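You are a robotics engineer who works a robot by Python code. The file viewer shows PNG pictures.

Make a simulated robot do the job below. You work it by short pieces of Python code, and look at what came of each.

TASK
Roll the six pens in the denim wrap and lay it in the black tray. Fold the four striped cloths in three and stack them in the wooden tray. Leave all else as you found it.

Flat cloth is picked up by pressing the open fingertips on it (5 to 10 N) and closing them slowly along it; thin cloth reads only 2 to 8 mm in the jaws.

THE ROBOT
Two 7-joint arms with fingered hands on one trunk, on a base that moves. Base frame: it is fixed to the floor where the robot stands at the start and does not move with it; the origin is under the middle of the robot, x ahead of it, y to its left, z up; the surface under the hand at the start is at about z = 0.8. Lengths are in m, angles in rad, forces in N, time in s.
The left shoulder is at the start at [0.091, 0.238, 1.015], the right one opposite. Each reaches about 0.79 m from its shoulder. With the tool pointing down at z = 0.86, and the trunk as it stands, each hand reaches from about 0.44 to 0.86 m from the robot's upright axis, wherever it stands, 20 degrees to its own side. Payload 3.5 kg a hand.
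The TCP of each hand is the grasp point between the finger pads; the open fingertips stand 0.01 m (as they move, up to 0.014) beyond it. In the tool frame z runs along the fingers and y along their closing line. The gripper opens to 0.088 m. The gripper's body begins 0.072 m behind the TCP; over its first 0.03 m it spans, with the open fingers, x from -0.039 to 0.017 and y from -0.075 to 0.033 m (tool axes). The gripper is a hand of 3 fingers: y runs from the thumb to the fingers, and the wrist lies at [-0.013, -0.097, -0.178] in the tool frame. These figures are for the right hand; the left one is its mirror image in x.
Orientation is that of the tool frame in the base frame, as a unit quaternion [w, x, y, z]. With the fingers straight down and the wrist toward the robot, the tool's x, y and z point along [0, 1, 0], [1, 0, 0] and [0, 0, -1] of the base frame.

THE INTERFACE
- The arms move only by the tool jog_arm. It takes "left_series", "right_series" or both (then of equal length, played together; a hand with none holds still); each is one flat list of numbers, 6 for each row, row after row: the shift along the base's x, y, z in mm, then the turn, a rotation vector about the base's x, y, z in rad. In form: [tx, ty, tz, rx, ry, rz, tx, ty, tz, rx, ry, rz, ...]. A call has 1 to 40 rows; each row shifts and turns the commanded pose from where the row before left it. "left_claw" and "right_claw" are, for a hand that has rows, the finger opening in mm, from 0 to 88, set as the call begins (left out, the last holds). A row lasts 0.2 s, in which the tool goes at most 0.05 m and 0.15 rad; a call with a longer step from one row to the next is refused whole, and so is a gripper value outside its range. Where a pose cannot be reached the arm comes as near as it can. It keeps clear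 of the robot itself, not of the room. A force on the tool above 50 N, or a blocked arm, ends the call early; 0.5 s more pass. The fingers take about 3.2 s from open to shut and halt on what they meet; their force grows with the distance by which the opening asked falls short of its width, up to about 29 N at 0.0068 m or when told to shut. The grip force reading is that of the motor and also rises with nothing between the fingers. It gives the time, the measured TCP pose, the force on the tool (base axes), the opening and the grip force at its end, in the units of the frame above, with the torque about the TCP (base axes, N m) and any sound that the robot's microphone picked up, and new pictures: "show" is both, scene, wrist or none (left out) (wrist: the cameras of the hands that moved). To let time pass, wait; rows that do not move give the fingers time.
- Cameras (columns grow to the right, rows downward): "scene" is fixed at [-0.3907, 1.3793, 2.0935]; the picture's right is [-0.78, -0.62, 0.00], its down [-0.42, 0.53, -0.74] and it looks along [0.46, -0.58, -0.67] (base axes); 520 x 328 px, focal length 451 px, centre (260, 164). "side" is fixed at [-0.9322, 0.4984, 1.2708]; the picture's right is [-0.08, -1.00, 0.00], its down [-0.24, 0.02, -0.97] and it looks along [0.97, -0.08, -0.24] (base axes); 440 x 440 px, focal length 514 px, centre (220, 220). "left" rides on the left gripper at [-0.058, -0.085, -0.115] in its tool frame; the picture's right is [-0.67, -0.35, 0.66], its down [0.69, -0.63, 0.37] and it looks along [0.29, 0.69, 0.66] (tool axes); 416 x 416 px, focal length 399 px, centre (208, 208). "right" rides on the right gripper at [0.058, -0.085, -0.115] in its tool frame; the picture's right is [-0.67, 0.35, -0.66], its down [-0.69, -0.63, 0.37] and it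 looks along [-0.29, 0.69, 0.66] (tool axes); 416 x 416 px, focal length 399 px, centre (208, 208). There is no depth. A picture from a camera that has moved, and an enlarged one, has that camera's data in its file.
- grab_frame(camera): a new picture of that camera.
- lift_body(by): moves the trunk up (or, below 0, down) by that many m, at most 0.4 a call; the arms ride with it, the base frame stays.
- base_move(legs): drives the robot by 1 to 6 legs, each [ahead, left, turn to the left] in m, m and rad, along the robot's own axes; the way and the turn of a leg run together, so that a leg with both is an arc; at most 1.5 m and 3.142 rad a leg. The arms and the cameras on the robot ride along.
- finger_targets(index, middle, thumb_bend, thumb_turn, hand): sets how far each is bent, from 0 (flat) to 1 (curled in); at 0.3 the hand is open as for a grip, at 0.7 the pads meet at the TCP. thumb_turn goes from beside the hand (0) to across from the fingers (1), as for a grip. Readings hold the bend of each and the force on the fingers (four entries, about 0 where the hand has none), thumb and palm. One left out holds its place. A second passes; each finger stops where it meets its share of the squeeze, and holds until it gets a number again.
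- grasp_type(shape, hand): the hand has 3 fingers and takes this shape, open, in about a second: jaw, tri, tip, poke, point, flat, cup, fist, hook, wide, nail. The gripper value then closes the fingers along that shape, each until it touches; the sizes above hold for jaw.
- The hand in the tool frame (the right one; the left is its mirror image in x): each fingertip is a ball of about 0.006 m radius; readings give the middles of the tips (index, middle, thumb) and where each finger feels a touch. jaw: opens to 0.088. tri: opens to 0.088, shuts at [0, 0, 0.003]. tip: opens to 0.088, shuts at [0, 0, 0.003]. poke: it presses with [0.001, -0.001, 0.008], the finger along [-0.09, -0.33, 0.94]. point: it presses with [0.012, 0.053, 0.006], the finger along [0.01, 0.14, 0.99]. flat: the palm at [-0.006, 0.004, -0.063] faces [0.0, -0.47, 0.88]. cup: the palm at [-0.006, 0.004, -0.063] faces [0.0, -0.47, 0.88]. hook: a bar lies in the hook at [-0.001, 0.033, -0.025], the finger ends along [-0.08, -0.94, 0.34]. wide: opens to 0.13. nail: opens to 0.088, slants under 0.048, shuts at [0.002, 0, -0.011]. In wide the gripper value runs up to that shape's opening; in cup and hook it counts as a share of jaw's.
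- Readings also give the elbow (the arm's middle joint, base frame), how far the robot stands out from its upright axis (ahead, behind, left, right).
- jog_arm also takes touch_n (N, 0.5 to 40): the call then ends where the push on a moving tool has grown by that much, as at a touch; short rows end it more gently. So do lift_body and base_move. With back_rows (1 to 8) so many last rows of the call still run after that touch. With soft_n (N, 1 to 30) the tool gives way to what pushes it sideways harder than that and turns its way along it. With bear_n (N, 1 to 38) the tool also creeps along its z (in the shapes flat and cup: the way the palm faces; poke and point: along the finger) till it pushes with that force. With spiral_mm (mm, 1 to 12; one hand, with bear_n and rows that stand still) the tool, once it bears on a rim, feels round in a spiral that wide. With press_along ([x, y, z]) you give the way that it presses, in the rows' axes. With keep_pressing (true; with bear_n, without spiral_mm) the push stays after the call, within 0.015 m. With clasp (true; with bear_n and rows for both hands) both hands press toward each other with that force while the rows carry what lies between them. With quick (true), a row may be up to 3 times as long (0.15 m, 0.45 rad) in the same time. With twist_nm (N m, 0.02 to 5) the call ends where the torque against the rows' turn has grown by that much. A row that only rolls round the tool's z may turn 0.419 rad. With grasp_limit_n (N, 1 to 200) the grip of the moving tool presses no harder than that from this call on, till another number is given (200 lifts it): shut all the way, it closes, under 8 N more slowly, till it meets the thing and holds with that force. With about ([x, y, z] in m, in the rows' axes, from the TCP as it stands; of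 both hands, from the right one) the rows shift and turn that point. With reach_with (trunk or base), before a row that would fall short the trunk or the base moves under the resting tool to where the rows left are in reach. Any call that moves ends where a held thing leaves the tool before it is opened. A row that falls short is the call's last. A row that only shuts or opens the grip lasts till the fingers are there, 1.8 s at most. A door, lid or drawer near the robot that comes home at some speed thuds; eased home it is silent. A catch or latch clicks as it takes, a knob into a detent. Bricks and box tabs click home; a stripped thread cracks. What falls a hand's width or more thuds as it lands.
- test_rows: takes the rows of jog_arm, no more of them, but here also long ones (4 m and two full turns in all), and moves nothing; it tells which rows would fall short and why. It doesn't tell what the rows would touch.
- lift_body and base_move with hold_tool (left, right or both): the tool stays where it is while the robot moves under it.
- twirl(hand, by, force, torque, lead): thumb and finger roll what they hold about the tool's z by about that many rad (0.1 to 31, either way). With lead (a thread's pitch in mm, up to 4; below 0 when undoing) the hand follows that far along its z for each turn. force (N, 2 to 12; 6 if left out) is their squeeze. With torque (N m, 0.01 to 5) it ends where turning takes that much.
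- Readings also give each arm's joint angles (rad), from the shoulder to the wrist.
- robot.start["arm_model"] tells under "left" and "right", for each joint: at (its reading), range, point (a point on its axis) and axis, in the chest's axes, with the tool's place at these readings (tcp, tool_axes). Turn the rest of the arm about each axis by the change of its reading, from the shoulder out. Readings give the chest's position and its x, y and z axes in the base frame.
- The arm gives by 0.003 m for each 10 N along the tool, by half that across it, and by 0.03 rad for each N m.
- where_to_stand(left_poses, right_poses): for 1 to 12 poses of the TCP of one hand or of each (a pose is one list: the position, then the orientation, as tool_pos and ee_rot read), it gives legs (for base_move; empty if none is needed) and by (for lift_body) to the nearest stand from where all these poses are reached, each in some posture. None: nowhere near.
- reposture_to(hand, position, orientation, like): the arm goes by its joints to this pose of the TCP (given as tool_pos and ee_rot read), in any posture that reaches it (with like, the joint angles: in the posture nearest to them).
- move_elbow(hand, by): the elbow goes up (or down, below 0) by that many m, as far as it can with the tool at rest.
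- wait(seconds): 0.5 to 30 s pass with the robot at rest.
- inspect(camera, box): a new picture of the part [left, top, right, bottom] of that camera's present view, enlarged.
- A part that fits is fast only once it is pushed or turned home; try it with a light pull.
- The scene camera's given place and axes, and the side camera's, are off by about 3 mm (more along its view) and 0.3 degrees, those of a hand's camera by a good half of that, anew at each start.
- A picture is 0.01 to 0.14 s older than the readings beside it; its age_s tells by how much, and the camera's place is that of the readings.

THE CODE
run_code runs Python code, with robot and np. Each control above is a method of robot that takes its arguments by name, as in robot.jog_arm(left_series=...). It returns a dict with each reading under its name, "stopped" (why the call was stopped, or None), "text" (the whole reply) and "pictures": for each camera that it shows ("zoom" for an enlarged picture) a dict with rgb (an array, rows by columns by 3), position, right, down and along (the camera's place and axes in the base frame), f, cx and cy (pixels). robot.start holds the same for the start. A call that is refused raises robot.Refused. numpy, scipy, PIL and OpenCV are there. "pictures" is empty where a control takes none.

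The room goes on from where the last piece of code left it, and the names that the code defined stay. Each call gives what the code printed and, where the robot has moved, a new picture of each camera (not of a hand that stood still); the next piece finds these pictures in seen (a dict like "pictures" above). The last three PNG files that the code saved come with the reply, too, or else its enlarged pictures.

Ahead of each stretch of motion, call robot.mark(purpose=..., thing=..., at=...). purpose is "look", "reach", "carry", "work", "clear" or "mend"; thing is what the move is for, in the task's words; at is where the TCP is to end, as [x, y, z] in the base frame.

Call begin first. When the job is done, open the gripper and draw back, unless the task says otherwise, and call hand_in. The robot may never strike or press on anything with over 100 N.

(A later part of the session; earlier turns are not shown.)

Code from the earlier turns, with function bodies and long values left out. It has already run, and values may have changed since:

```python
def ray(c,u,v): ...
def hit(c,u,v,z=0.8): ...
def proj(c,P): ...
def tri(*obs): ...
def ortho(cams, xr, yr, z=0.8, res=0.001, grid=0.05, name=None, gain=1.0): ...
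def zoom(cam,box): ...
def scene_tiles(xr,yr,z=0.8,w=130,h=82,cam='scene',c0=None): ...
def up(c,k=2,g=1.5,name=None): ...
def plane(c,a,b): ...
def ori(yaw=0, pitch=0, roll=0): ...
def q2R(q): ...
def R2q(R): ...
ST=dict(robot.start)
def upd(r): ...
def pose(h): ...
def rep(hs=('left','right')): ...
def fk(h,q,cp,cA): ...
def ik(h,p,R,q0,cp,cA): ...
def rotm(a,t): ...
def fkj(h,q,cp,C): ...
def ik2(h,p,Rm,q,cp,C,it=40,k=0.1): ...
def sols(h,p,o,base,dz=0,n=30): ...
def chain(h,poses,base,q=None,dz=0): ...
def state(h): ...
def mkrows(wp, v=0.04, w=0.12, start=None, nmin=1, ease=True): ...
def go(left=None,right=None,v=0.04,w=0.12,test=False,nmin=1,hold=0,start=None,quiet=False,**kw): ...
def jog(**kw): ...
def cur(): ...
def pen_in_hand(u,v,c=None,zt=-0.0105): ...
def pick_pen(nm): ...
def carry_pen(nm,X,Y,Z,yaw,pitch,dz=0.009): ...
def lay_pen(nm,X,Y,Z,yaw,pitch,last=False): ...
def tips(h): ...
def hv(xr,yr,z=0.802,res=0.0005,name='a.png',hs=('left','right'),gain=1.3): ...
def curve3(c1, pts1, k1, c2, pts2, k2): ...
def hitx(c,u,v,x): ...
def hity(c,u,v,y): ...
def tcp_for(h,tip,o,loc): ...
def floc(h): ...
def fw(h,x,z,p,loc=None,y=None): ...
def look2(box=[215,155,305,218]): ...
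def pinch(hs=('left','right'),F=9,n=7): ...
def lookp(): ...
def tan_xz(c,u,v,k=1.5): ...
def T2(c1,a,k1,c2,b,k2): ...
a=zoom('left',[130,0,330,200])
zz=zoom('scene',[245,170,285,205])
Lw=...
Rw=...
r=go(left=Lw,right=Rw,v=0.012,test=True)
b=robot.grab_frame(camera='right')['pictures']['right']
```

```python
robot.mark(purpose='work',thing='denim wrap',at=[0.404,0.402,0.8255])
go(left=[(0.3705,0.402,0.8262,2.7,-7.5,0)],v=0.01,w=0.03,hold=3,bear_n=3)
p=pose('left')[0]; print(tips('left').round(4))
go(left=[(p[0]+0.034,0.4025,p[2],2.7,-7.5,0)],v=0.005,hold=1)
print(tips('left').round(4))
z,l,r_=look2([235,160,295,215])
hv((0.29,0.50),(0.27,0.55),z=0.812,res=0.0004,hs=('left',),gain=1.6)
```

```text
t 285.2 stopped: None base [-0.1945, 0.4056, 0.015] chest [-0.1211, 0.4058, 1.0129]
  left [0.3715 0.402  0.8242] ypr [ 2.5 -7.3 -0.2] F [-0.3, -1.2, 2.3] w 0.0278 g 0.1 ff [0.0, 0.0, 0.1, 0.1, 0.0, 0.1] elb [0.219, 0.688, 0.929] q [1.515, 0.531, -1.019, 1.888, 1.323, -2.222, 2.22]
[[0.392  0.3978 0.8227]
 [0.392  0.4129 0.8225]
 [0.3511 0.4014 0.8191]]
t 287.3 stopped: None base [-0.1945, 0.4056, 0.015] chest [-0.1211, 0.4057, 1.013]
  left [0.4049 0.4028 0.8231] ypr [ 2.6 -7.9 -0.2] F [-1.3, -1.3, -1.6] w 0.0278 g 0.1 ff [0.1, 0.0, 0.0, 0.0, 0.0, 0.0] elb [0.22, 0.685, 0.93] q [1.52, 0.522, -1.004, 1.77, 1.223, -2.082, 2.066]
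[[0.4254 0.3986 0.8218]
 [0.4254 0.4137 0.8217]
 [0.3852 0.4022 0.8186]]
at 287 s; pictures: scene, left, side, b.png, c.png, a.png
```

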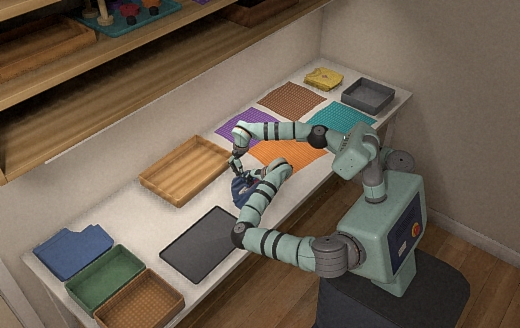

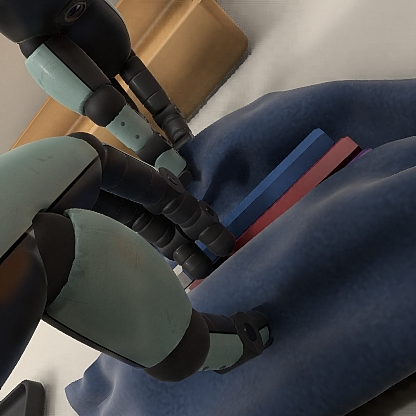

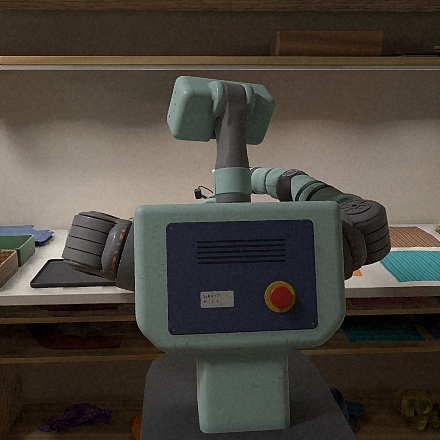

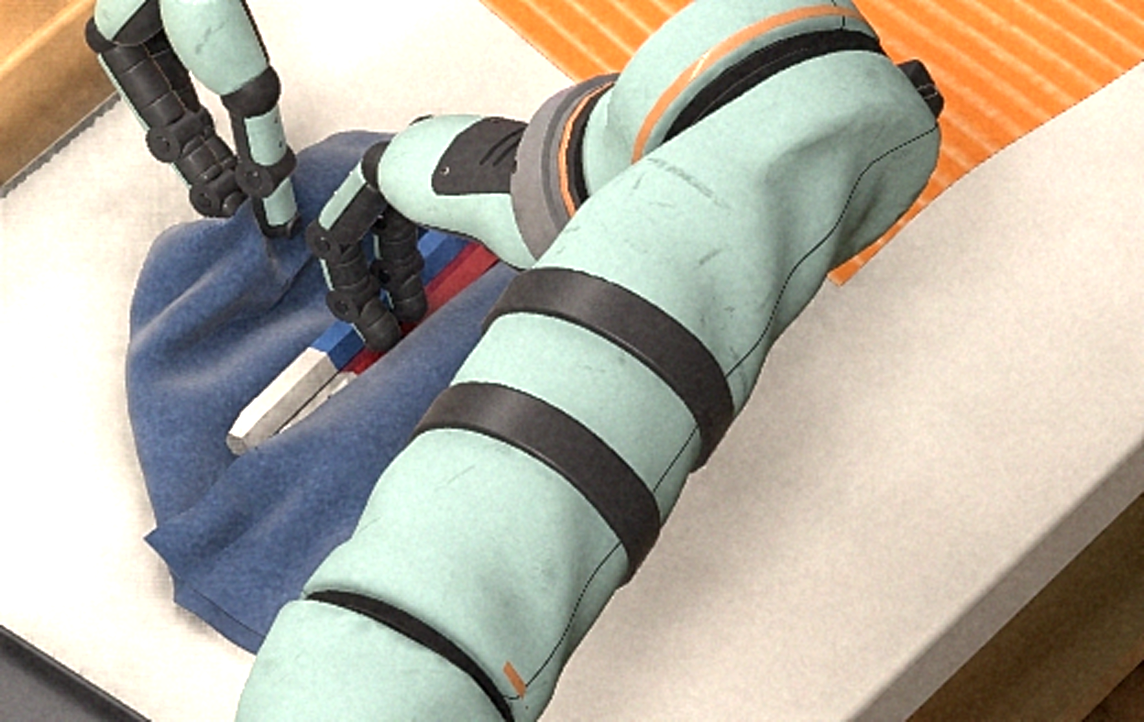

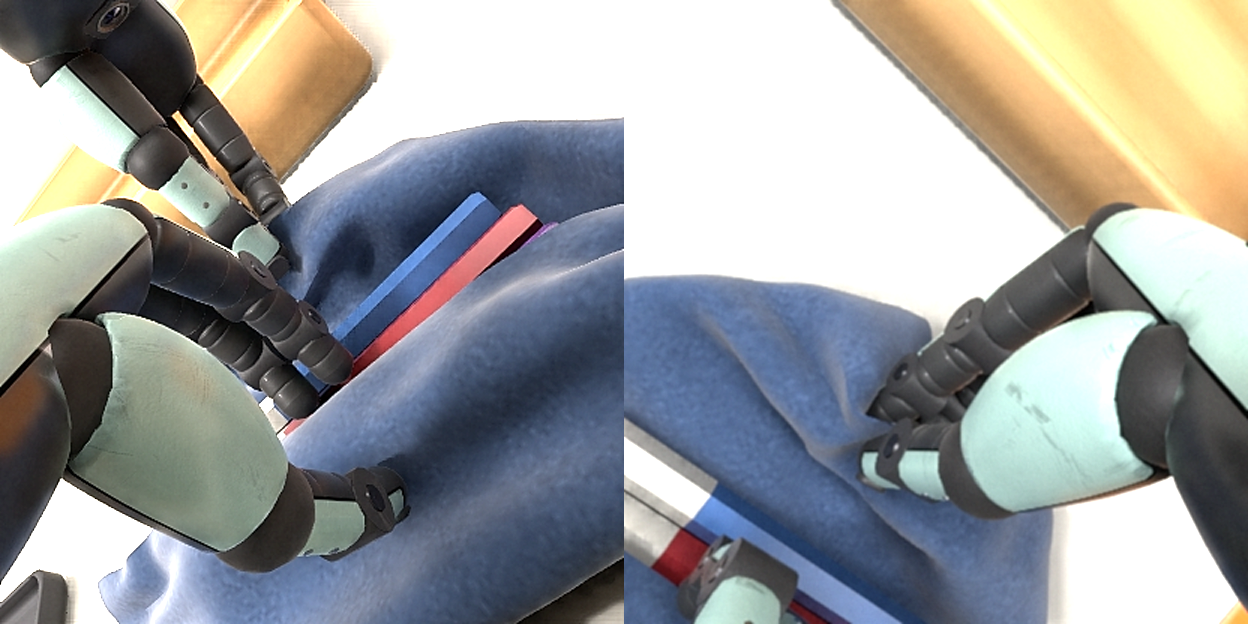

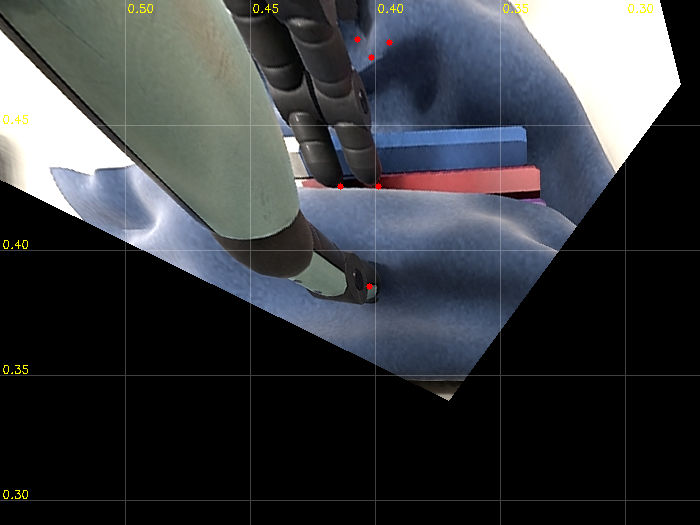

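```python
robot.mark(purpose='work',thing='pens',at=[0.400,0.403,0.842])
Lw=[(0.402,0.403,0.836,2.7,-5,0),(0.398,0.403,0.842,2.7,0,0),(0.398,0.403,0.842,2.7,3,0)]
Rw=[(0.490,0.402,0.826,3,29,8),(0.497,0.402,0.821,3,27,8),(0.502,0.402,0.818,3,25,8)]
r=go(left=Lw,right=Rw,v=0.008,test=True)
if 'every row is in reach' in r['text']:
    go(left=Lw[:1],right=Rw[:1],v=0.008,quiet=True)
    go(left=Lw[1:],right=Rw[1:],v=0.008,nmin=8,left_claw=88)
    print(tips('left').round(4))
    z,l,r_=look2([235,160,295,215])
    hv((0.31,0.52),(0.27,0.55),z=0.812,res=0.0004,hs=('left',),gain=1.6)
```

```text
5 rows: every row is in reach
left fingertips at the last pose, as now bent (base frame): [[0.418, 0.399, 0.836], [0.417, 0.414, 0.837], [0.378, 0.402, 0.841]]
right fingertips at the last pose, as now bent (base frame): [[0.502, 0.407, 0.815], [0.501, 0.395, 0.812], [0.494, 0.401, 0.818]]
t 290.9 stopped: None base [-0.1945, 0.4056, 0.015] chest [-0.1206, 0.4057, 1.0124]
  left [0.3984 0.4035 0.842 ] ypr [ 2.8  3.2 -0. ] F [-0.3, -0.3, -2.1] w 0.0866 g 0.0 ff [0.0, 0.0, 0.1, 0.0, 0.1, 0.0] elb [0.227, 0.677, 0.951] q [1.592, 0.513, -0.934, 1.67, 1.511, -2.166, 2.047]
  right [0.5011 0.4018 0.8178] ypr [ 2.9 25.2  8. ] F [0.0, -3.0, 1.6] w 0.0 g 13.2 ff [0.0, 0.0, 0.1, 0.1, 0.0, 0.0] elb [0.239, 0.215, 1.047] q [2.011, 0.396, -1.688, 0.641, -1.614, 1.422, -2.882]
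[[0.4467 0.4007 0.8359]
 [0.4478 0.4153 0.836 ]
 [0.3486 0.4012 0.8435]]
at 291 s; pictures: scene, right, left, side, b.png, c.png, a.png
```

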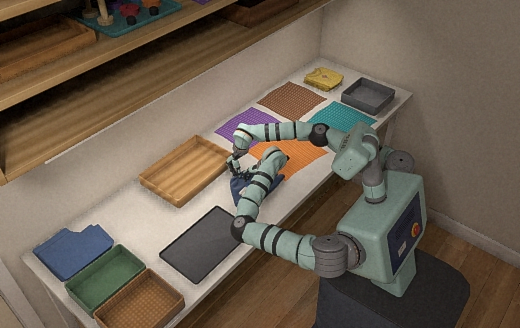

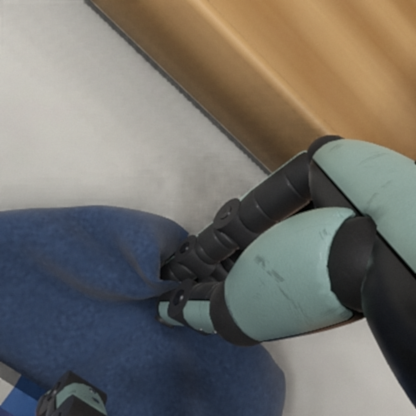

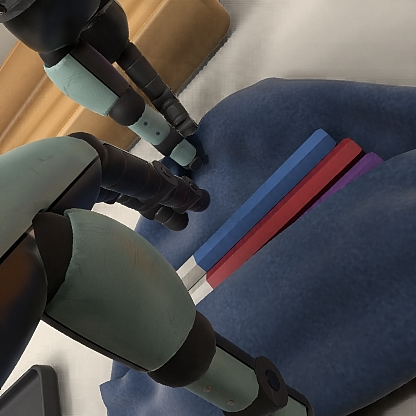

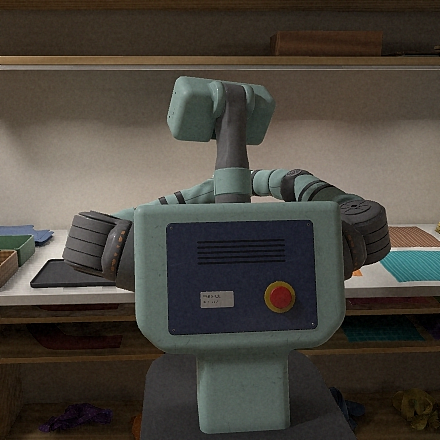

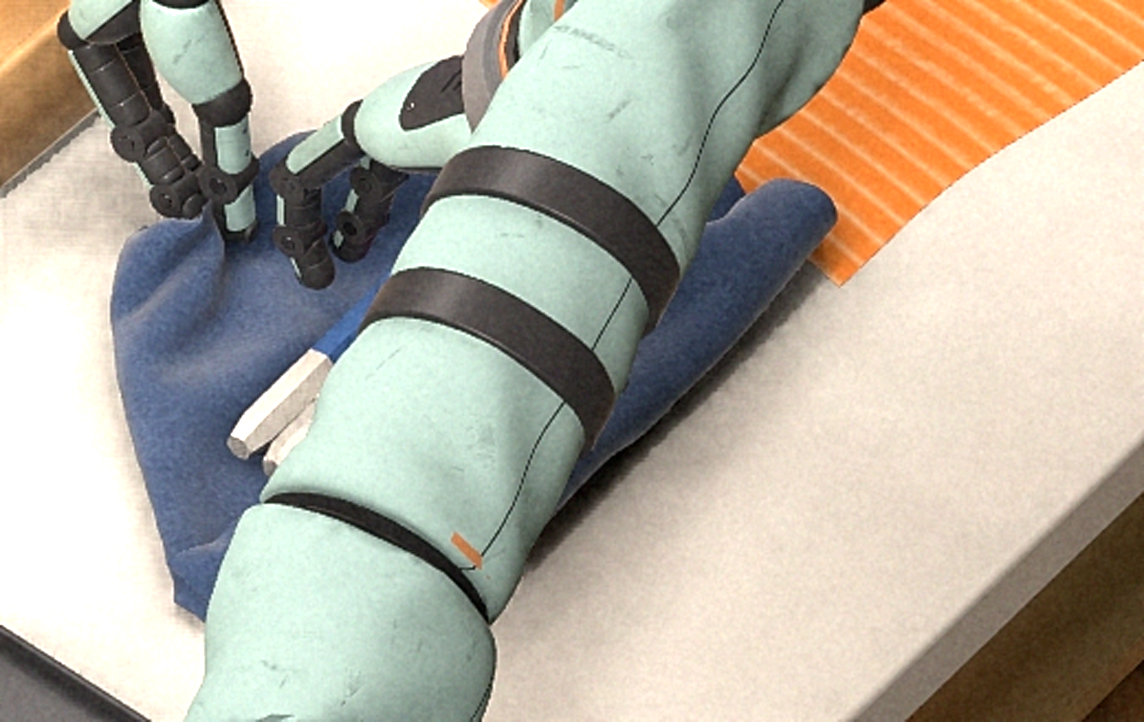

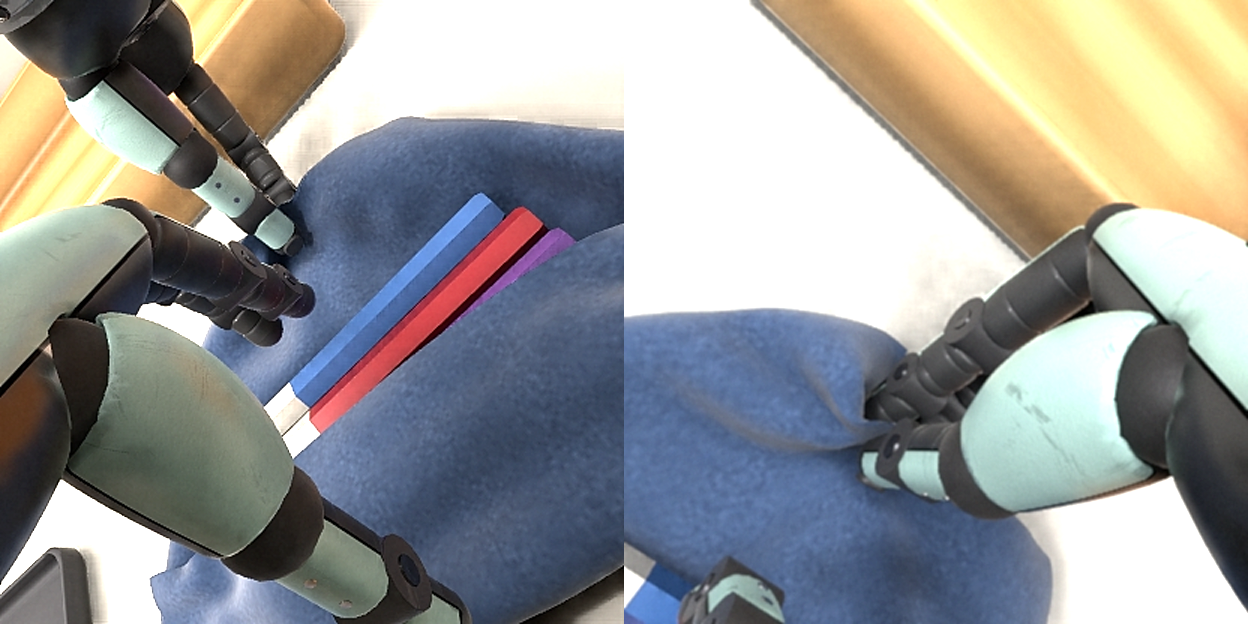

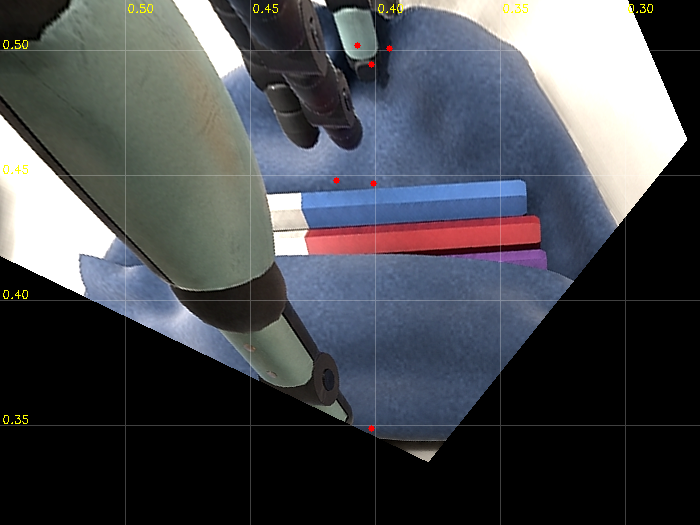

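```python
for o in [(3,33,8),(3,32,20),(15,34,15),(20,36,20),(3,30,28)]:
    print(o); go(right=[(0.502,0.402,0.819)+o],test=True)
```

```text
(3, 33, 8)
2 rows: right hand would fall short: row 2 (row 2: joint 7 at its end (1 is at the shoulder); short by 0.002 m and 0.07 rad; the last pose is in reach with the trunk moved by -0.05 m; with reach_with the robot looks for a place from which the rows are in reach)
right fingertips at the last pose, as now bent (base frame): [[0.503, 0.407, 0.816], [0.502, 0.395, 0.813], [0.495, 0.401, 0.82]]
(3, 32, 20)
4 rows: every row is in reach
right fingertips at the last pose, as now bent (base frame): [[0.503, 0.408, 0.817], [0.501, 0.396, 0.812], [0.495, 0.402, 0.82]]
(15, 34, 15)
4 rows: right hand would fall short: row 2, 3 (row 2: joint 7 at its end (1 is at the shoulder); short by 0.002 m and 0.07 rad; the last pose is in reach with the trunk moved by -0.05 m; with reach_with the robot looks for a place from which the rows are in reach)
right fingertips at the last pose, as now bent (base frame): [[0.502, 0.408, 0.816], [0.502, 0.395, 0.813], [0.495, 0.4, 0.82]]
(20, 36, 20)
4 rows: right hand would fall short: row 2, 3 (row 2: joint 7 at its end (1 is at the shoulder); short by 0.002 m and 0.105 rad; the last pose is in reach with the trunk moved by -0.1 m; with reach_with the robot looks for a place from which the rows are in reach)
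right fingertips at the last pose, as now bent (base frame): [[0.501, 0.408, 0.817], [0.502, 0.395, 0.812], [0.495, 0.399, 0.82]]
(3, 30, 28)
4 rows: every row is in reach
right fingertips at the last pose, as now bent (base frame): [[0.504, 0.408, 0.818], [0.501, 0.397, 0.812], [0.495, 0.402, 0.82]]
at 291 s; pictures: scene, side
```

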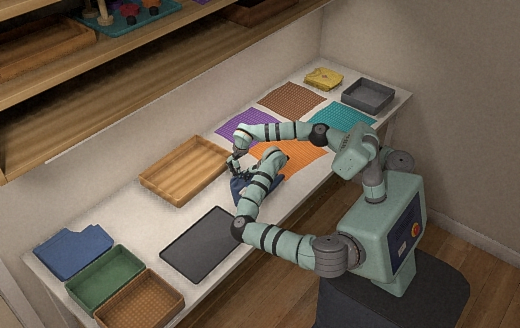

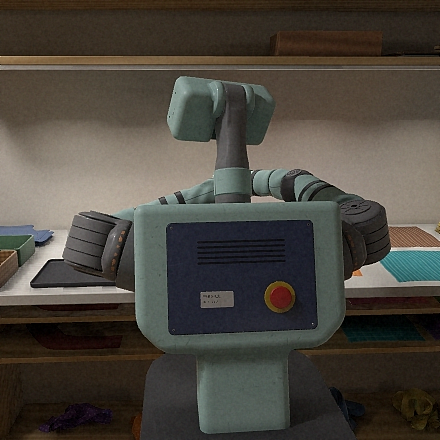

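```python
pr,Rr=pose('right')[0],ori(*state('right')[3:])
for pl,ps in [((283,238),(238,225)),((258,215),(228,187)),((190,160),(228,103)),((115,130),(195,35))]:
    P,e=T2(l,pl,1.5,z,ps,2.2); print(P,e,Rr.inv().apply(P-pr).round(4))
# left finger joints from scene, on plane y=0.416
pl_,Rl=pose('left')[0],ori(*state('left')[3:])
for ps in [(315,275),(290,240),(285,187),(350,120)]:
    P=hity(z,ps[0]/2.2,ps[1]/2.2,0.420); print(P.round(4),Rl.inv().apply(P-pl_).round(4))
```

```text
[0.4933 0.4031 0.8186] 0.0009 [ 0.0013 -0.0073  0.0028]
[0.4977 0.4022 0.8314] 0.001 [ 0.0021 -0.0088 -0.0107]
[0.4989 0.3995 0.8653] 0.0001 [ 0.0036 -0.0223 -0.0419]
[0.5057 0.4054 0.8903] 0.0026 [ 0.0127 -0.0265 -0.0665]
[0.4479 0.42   0.839 ] [0.014  0.0504 0.0002]
[0.4575 0.42   0.8479] [ 0.0136  0.0594 -0.0092]
[0.4588 0.42   0.8693] [ 0.0135  0.0595 -0.0306]
[0.4325 0.42   0.9121] [ 0.0148  0.031  -0.0719]
at 291 s; pictures: none, as the robot has not moved
```

```python
robot.mark(purpose='work',thing='pens',at=[0.420,0.403,0.819])
Lw=[(0.412,0.403,0.840,3,5.5,0),(0.4195,0.403,0.830,3,7.5,0),(0.420,0.403,0.819,3,7.5,0)]
Rw=[(0.502,0.402,0.8185,3,28,12),(0.502,0.402,0.819,3,30,14),(0.502,0.402,0.819,3,30,14)]
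r=go(left=Lw,right=Rw,v=0.006,test=True)
if 'every row is in reach' in r['text']:
    go(left=Lw,right=Rw,v=0.006,left_claw=55,hold=1)
    print(tips('left').round(4))
    z,l,r_=look2([235,160,295,215])
    hv((0.31,0.52),(0.27,0.55),z=0.812,res=0.0004,hs=('left',),gain=1.6)
```

```text
8 rows: every row is in reach
left fingertips at the last pose, as now bent (base frame): [[0.467, 0.4, 0.809], [0.468, 0.415, 0.809], [0.37, 0.4, 0.824]]
right fingertips at the last pose, as now bent (base frame): [[0.503, 0.408, 0.816], [0.502, 0.395, 0.813], [0.495, 0.401, 0.82]]
t 293.0 stopped: None base [-0.1945, 0.4056, 0.015] chest [-0.1209, 0.4056, 1.0125]
  left [0.419  0.4029 0.8192] ypr [2.8 7.6 0.2] F [0.8, -0.4, 0.1] w 0.057 g 0.2 ff [0.0, 0.0, 0.0, 0.0, 0.0, 0.0] elb [0.226, 0.666, 0.942] q [1.576, 0.468, -0.918, 1.508, 1.475, -2.073, 1.897]
  right [0.5011 0.4018 0.8193] ypr [ 3.  29.4 14.1] F [-1.5, -1.6, -2.0] w 0.0 g 13.5 ff [0.0, 0.0, 0.0, 0.1, 0.0, 0.0] elb [0.239, 0.222, 1.036] q [1.977, 0.365, -1.641, 0.504, -1.548, 1.489, -2.972]
[[0.4513 0.3995 0.811 ]
 [0.4501 0.4148 0.8117]
 [0.3852 0.4013 0.8206]]
at 293 s; pictures: scene, right, left, side, b.png, c.png, a.png
```

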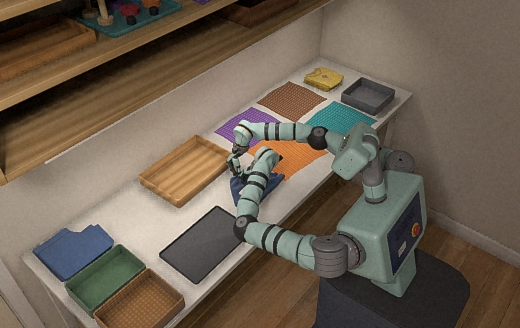

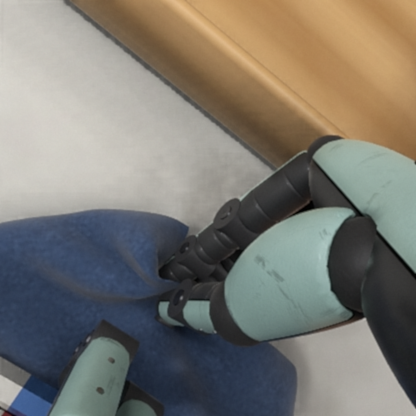

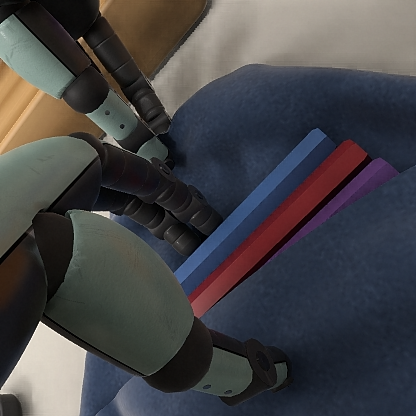

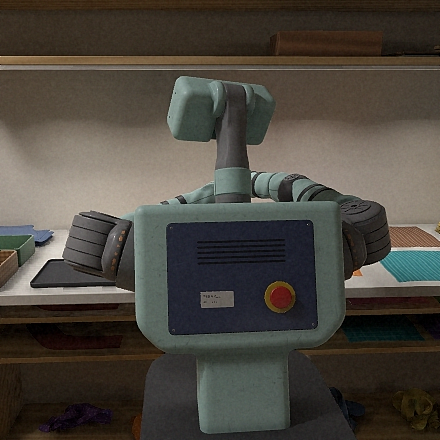

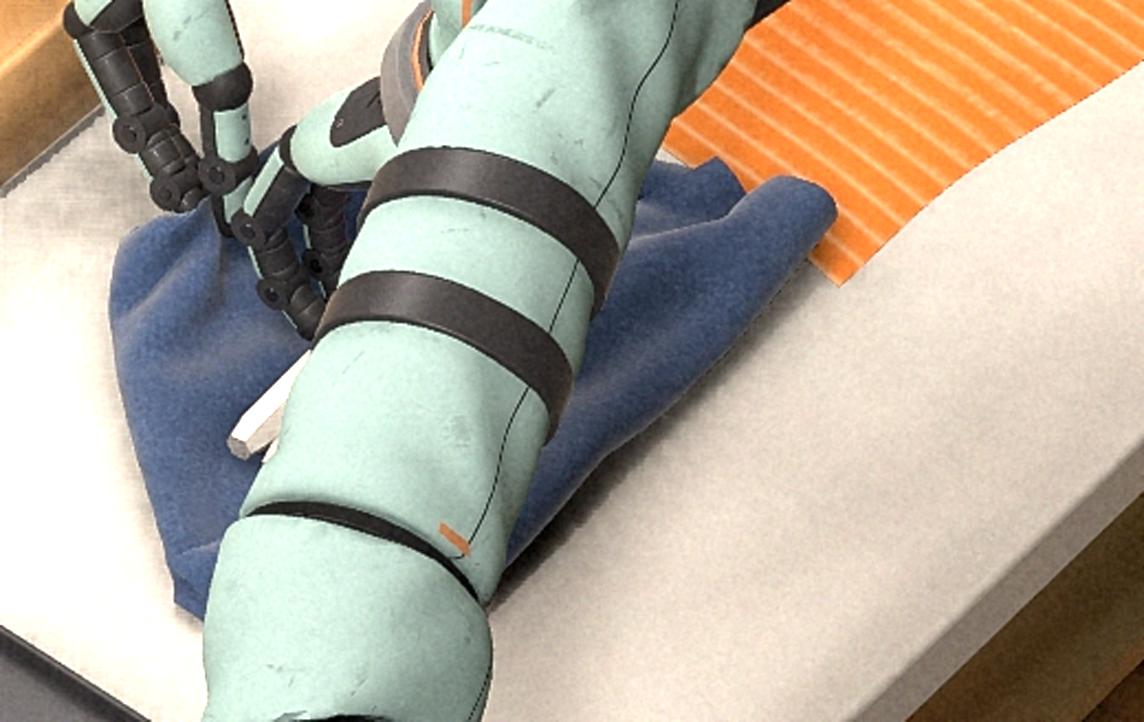

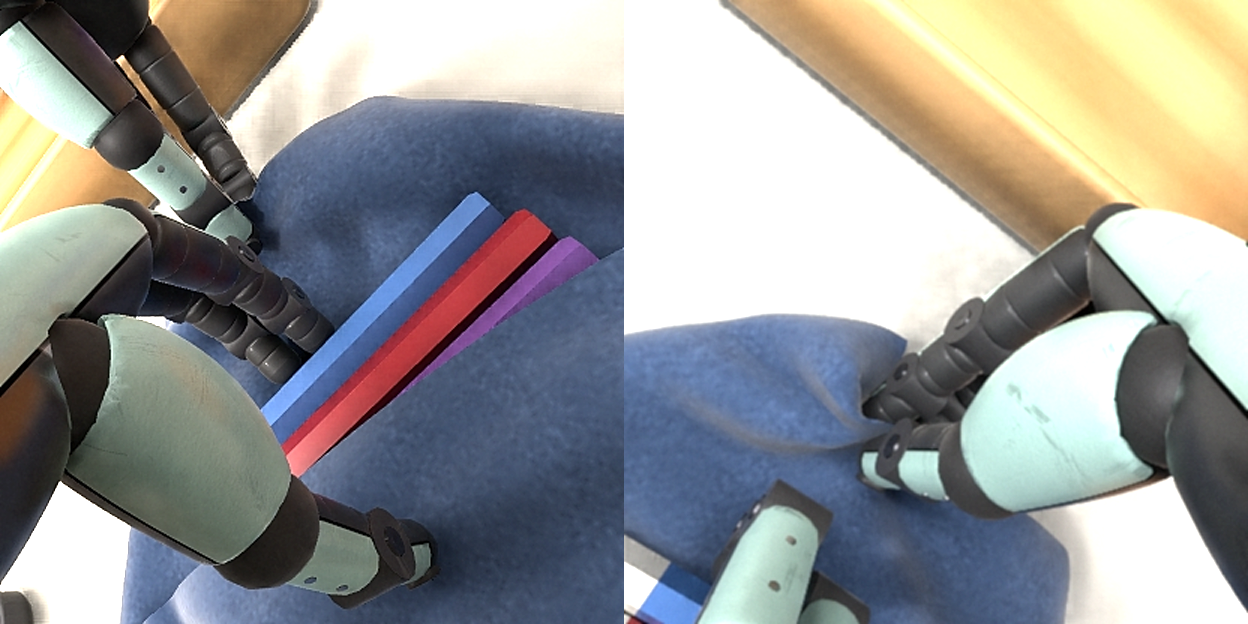

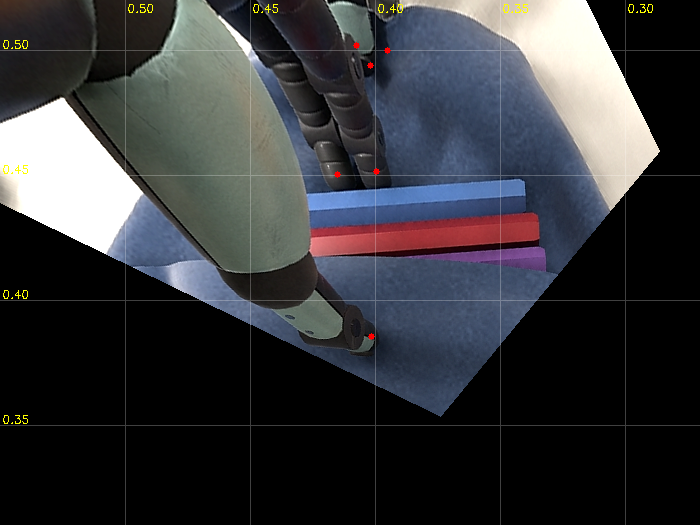

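```python
go(left=[(0.413,0.403,0.819,3,9.2,0)],v=0.002,nmin=3,left_claw=41,grasp_limit_n=8,hold=1)
print(tips('left').round(4),ST['left_fingertips'])
z,l,r_=look2([235,160,295,215])
hv((0.31,0.52),(0.27,0.55),z=0.812,res=0.0004,hs=('left',),gain=1.6)
```

```text
t 294.6 stopped: None base [-0.1945, 0.4056, 0.015] chest [-0.1214, 0.4057, 1.0126]
  left [0.4132 0.4029 0.8208] ypr [ 3.3  9.1 -0.1] F [0.6, 0.1, 1.4] w 0.0425 g 0.0 ff [2.9, 1.6, 0.1, 0.1, 0.0, 0.0] elb [0.227, 0.6661, 0.944] q [1.58, 0.469, -0.916, 1.513, 1.518, -2.096, 1.925]
[[0.4387 0.399  0.8133]
 [0.4375 0.4147 0.8137]
 [0.3831 0.4011 0.8221]] [[-0.0054, 0.0261, 0.0034], [0.0104, 0.0258, 0.0031], [0.0, -0.03, 0.0035]]
at 295 s; pictures: scene, left, side, b.png, c.png, a.png
```

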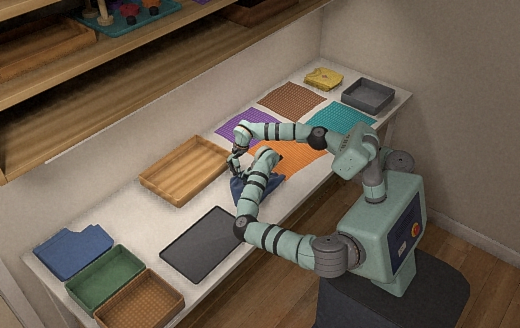

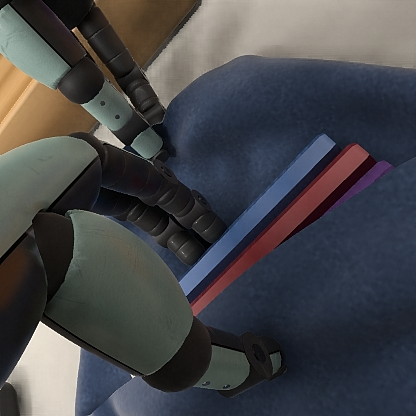

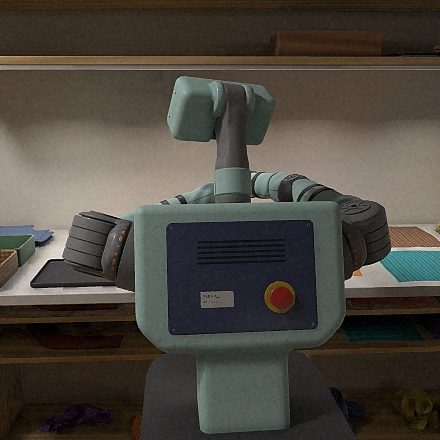

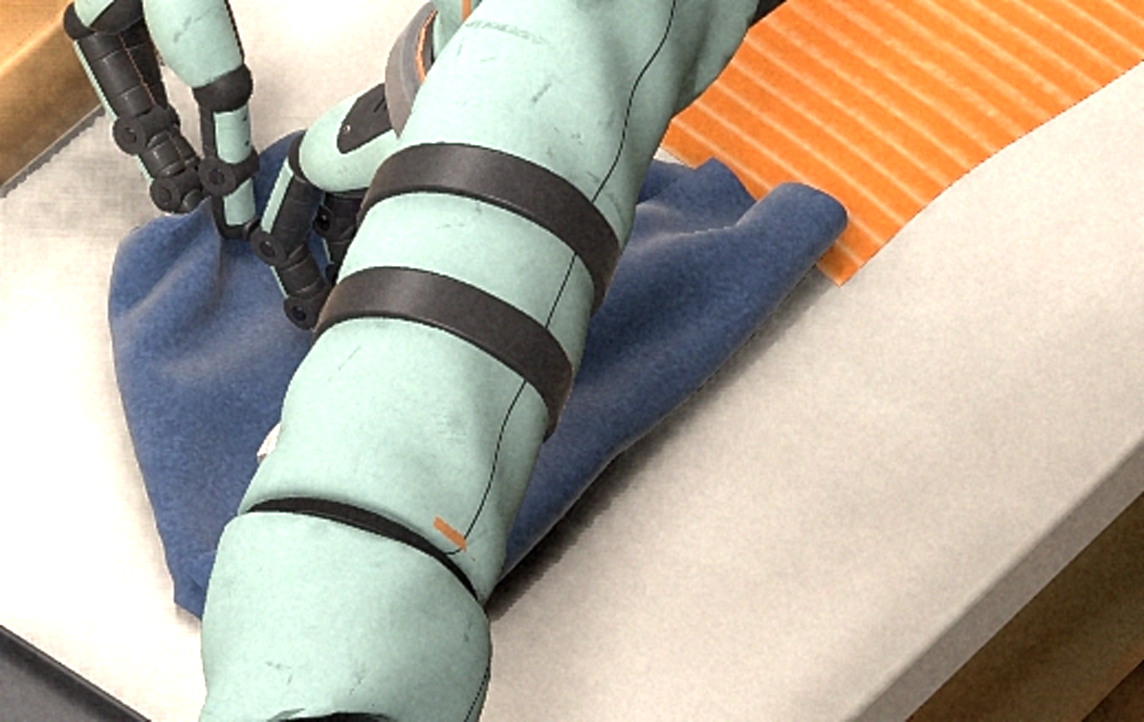

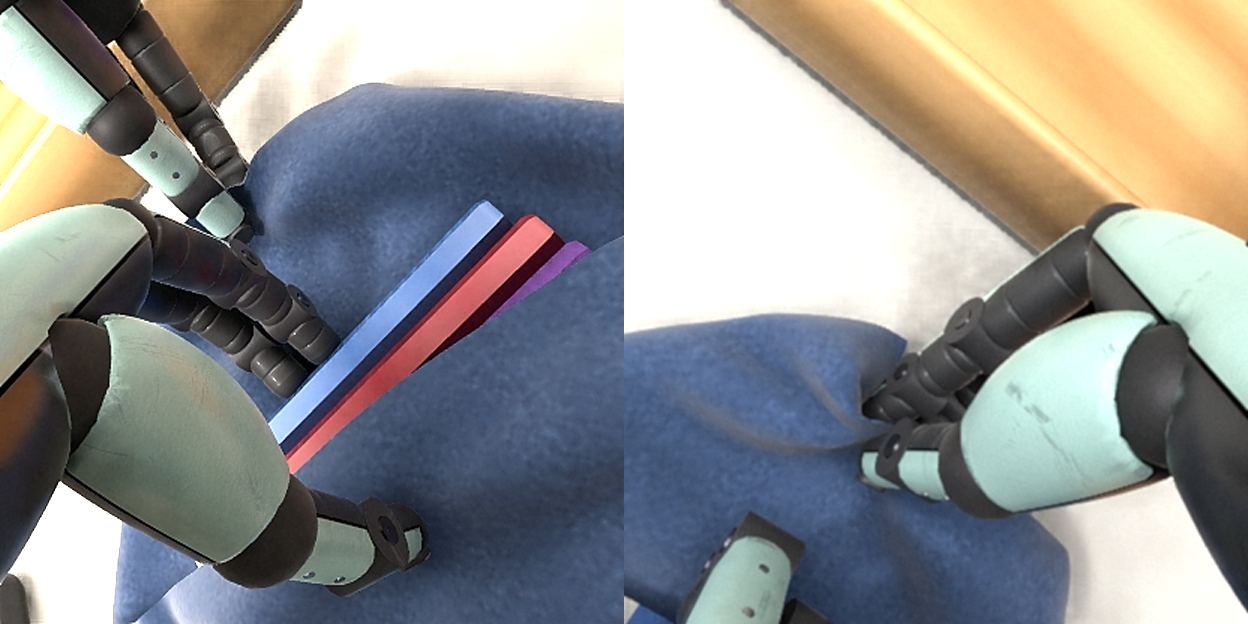

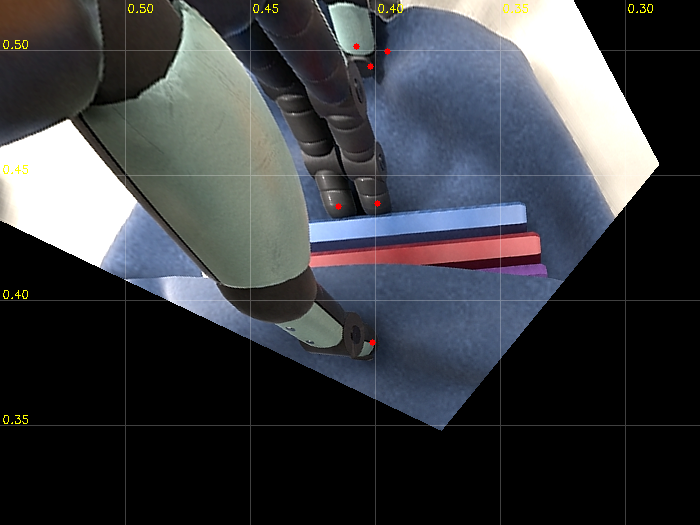

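```python
go(left=[(0.4095,0.403,0.8212,3.2,11.8,0)],v=0.002,nmin=3,left_claw=30,grasp_limit_n=10,hold=1)
print(tips('left').round(4),ST['left_fingertips'])
z,l,r_=look2([235,160,295,215])
hv((0.31,0.52),(0.27,0.55),z=0.812,res=0.0004,hs=('left',),gain=1.6)
```

```text
t 296.1 stopped: None base [-0.1945, 0.4056, 0.015] chest [-0.1208, 0.4056, 1.0124]
  left [0.4107 0.403  0.8199] ypr [ 2.7 11.7 -0.1] F [1.6, -0.1, 2.2] w 0.0414 g 4.8 ff [3.9, 2.1, 0.1, 0.0, 0.6, 0.0] elb [0.227, 0.665, 0.946] q [1.587, 0.468, -0.908, 1.487, 1.567, -2.105, 1.908]
[[0.4368 0.3992 0.8111]
 [0.4352 0.4131 0.8119]
 [0.3814 0.4014 0.823 ]] [[-0.005, 0.0271, 0.0034], [0.0089, 0.0261, 0.0028], [-0.0002, -0.0294, 0.0029]]
at 298 s; pictures: scene, left, side, b.png, c.png, a.png
```

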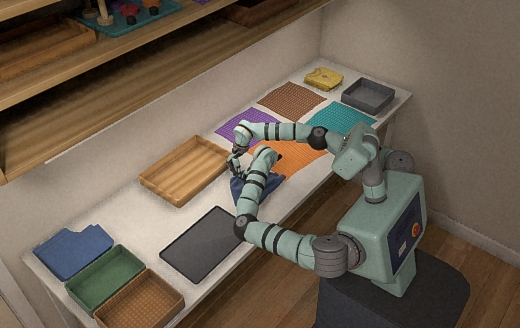

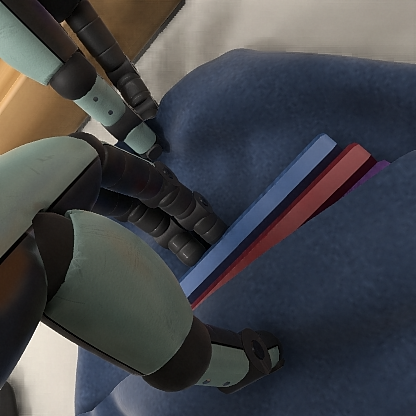

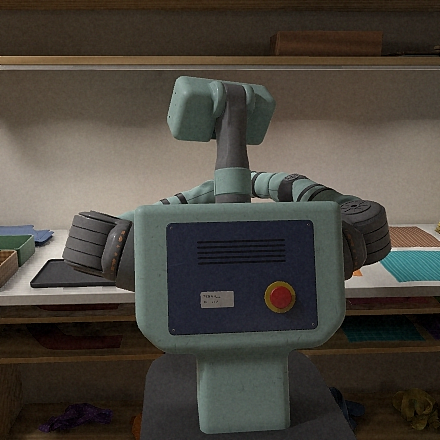

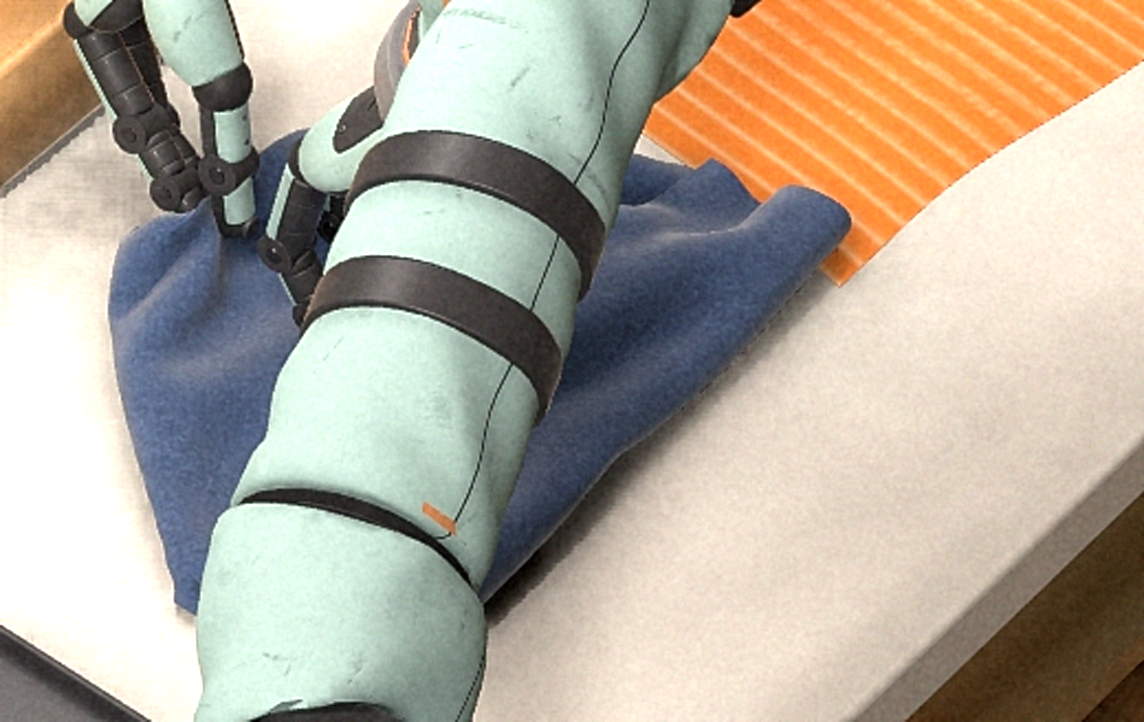

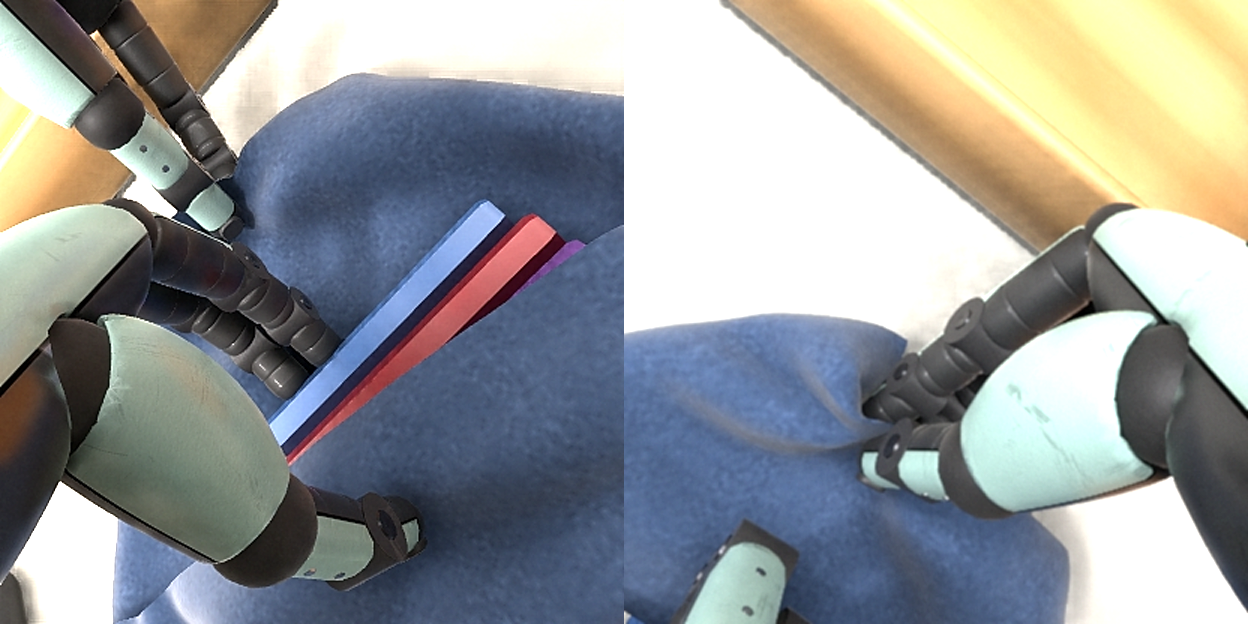

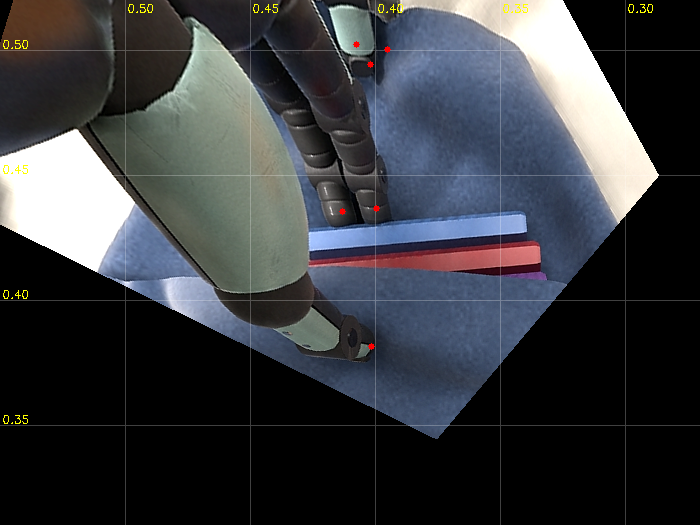

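```python
robot.mark(purpose='work',thing='denim wrap',at=[0.381,0.403,0.836])
go(left=[(0.413,0.403,0.828,3,11,0),(0.410,0.403,0.838,3,9,0)],v=0.007,quiet=True)
go(left=[(0.395,0.403,0.841,3,2,0),(0.381,0.403,0.838,3,-4,0)],v=0.008,nmin=8,left_claw=88)
print(tips('left').round(4),ST['left_fingertips'])
z,l,r_=look2([235,160,295,215])
hv((0.31,0.52),(0.27,0.55),z=0.812,res=0.0004,hs=('left',),gain=1.6)
```

```text
t 302.1 stopped: None base [-0.1945, 0.4056, 0.015] chest [-0.1208, 0.4057, 1.0125]
  left [0.3817 0.4036 0.838 ] ypr [ 3.2 -3.8  0.1] F [1.4, 0.0, -1.5] w 0.0825 g 0.0 ff [0.1, 0.0, 0.0, 0.0, 0.1, 0.1] elb [0.225, 0.686, 0.946] q [1.571, 0.541, -0.997, 1.82, 1.422, -2.203, 2.18]
[[0.4315 0.401  0.8396]
 [0.4312 0.4153 0.8388]
 [0.3323 0.4007 0.8337]] [[-0.0053, 0.0496, 0.0017], [0.009, 0.05, 0.0026], [-0.0002, -0.0497, 0.001]]
at 302 s; pictures: scene, left, side, b.png, c.png, a.png
```

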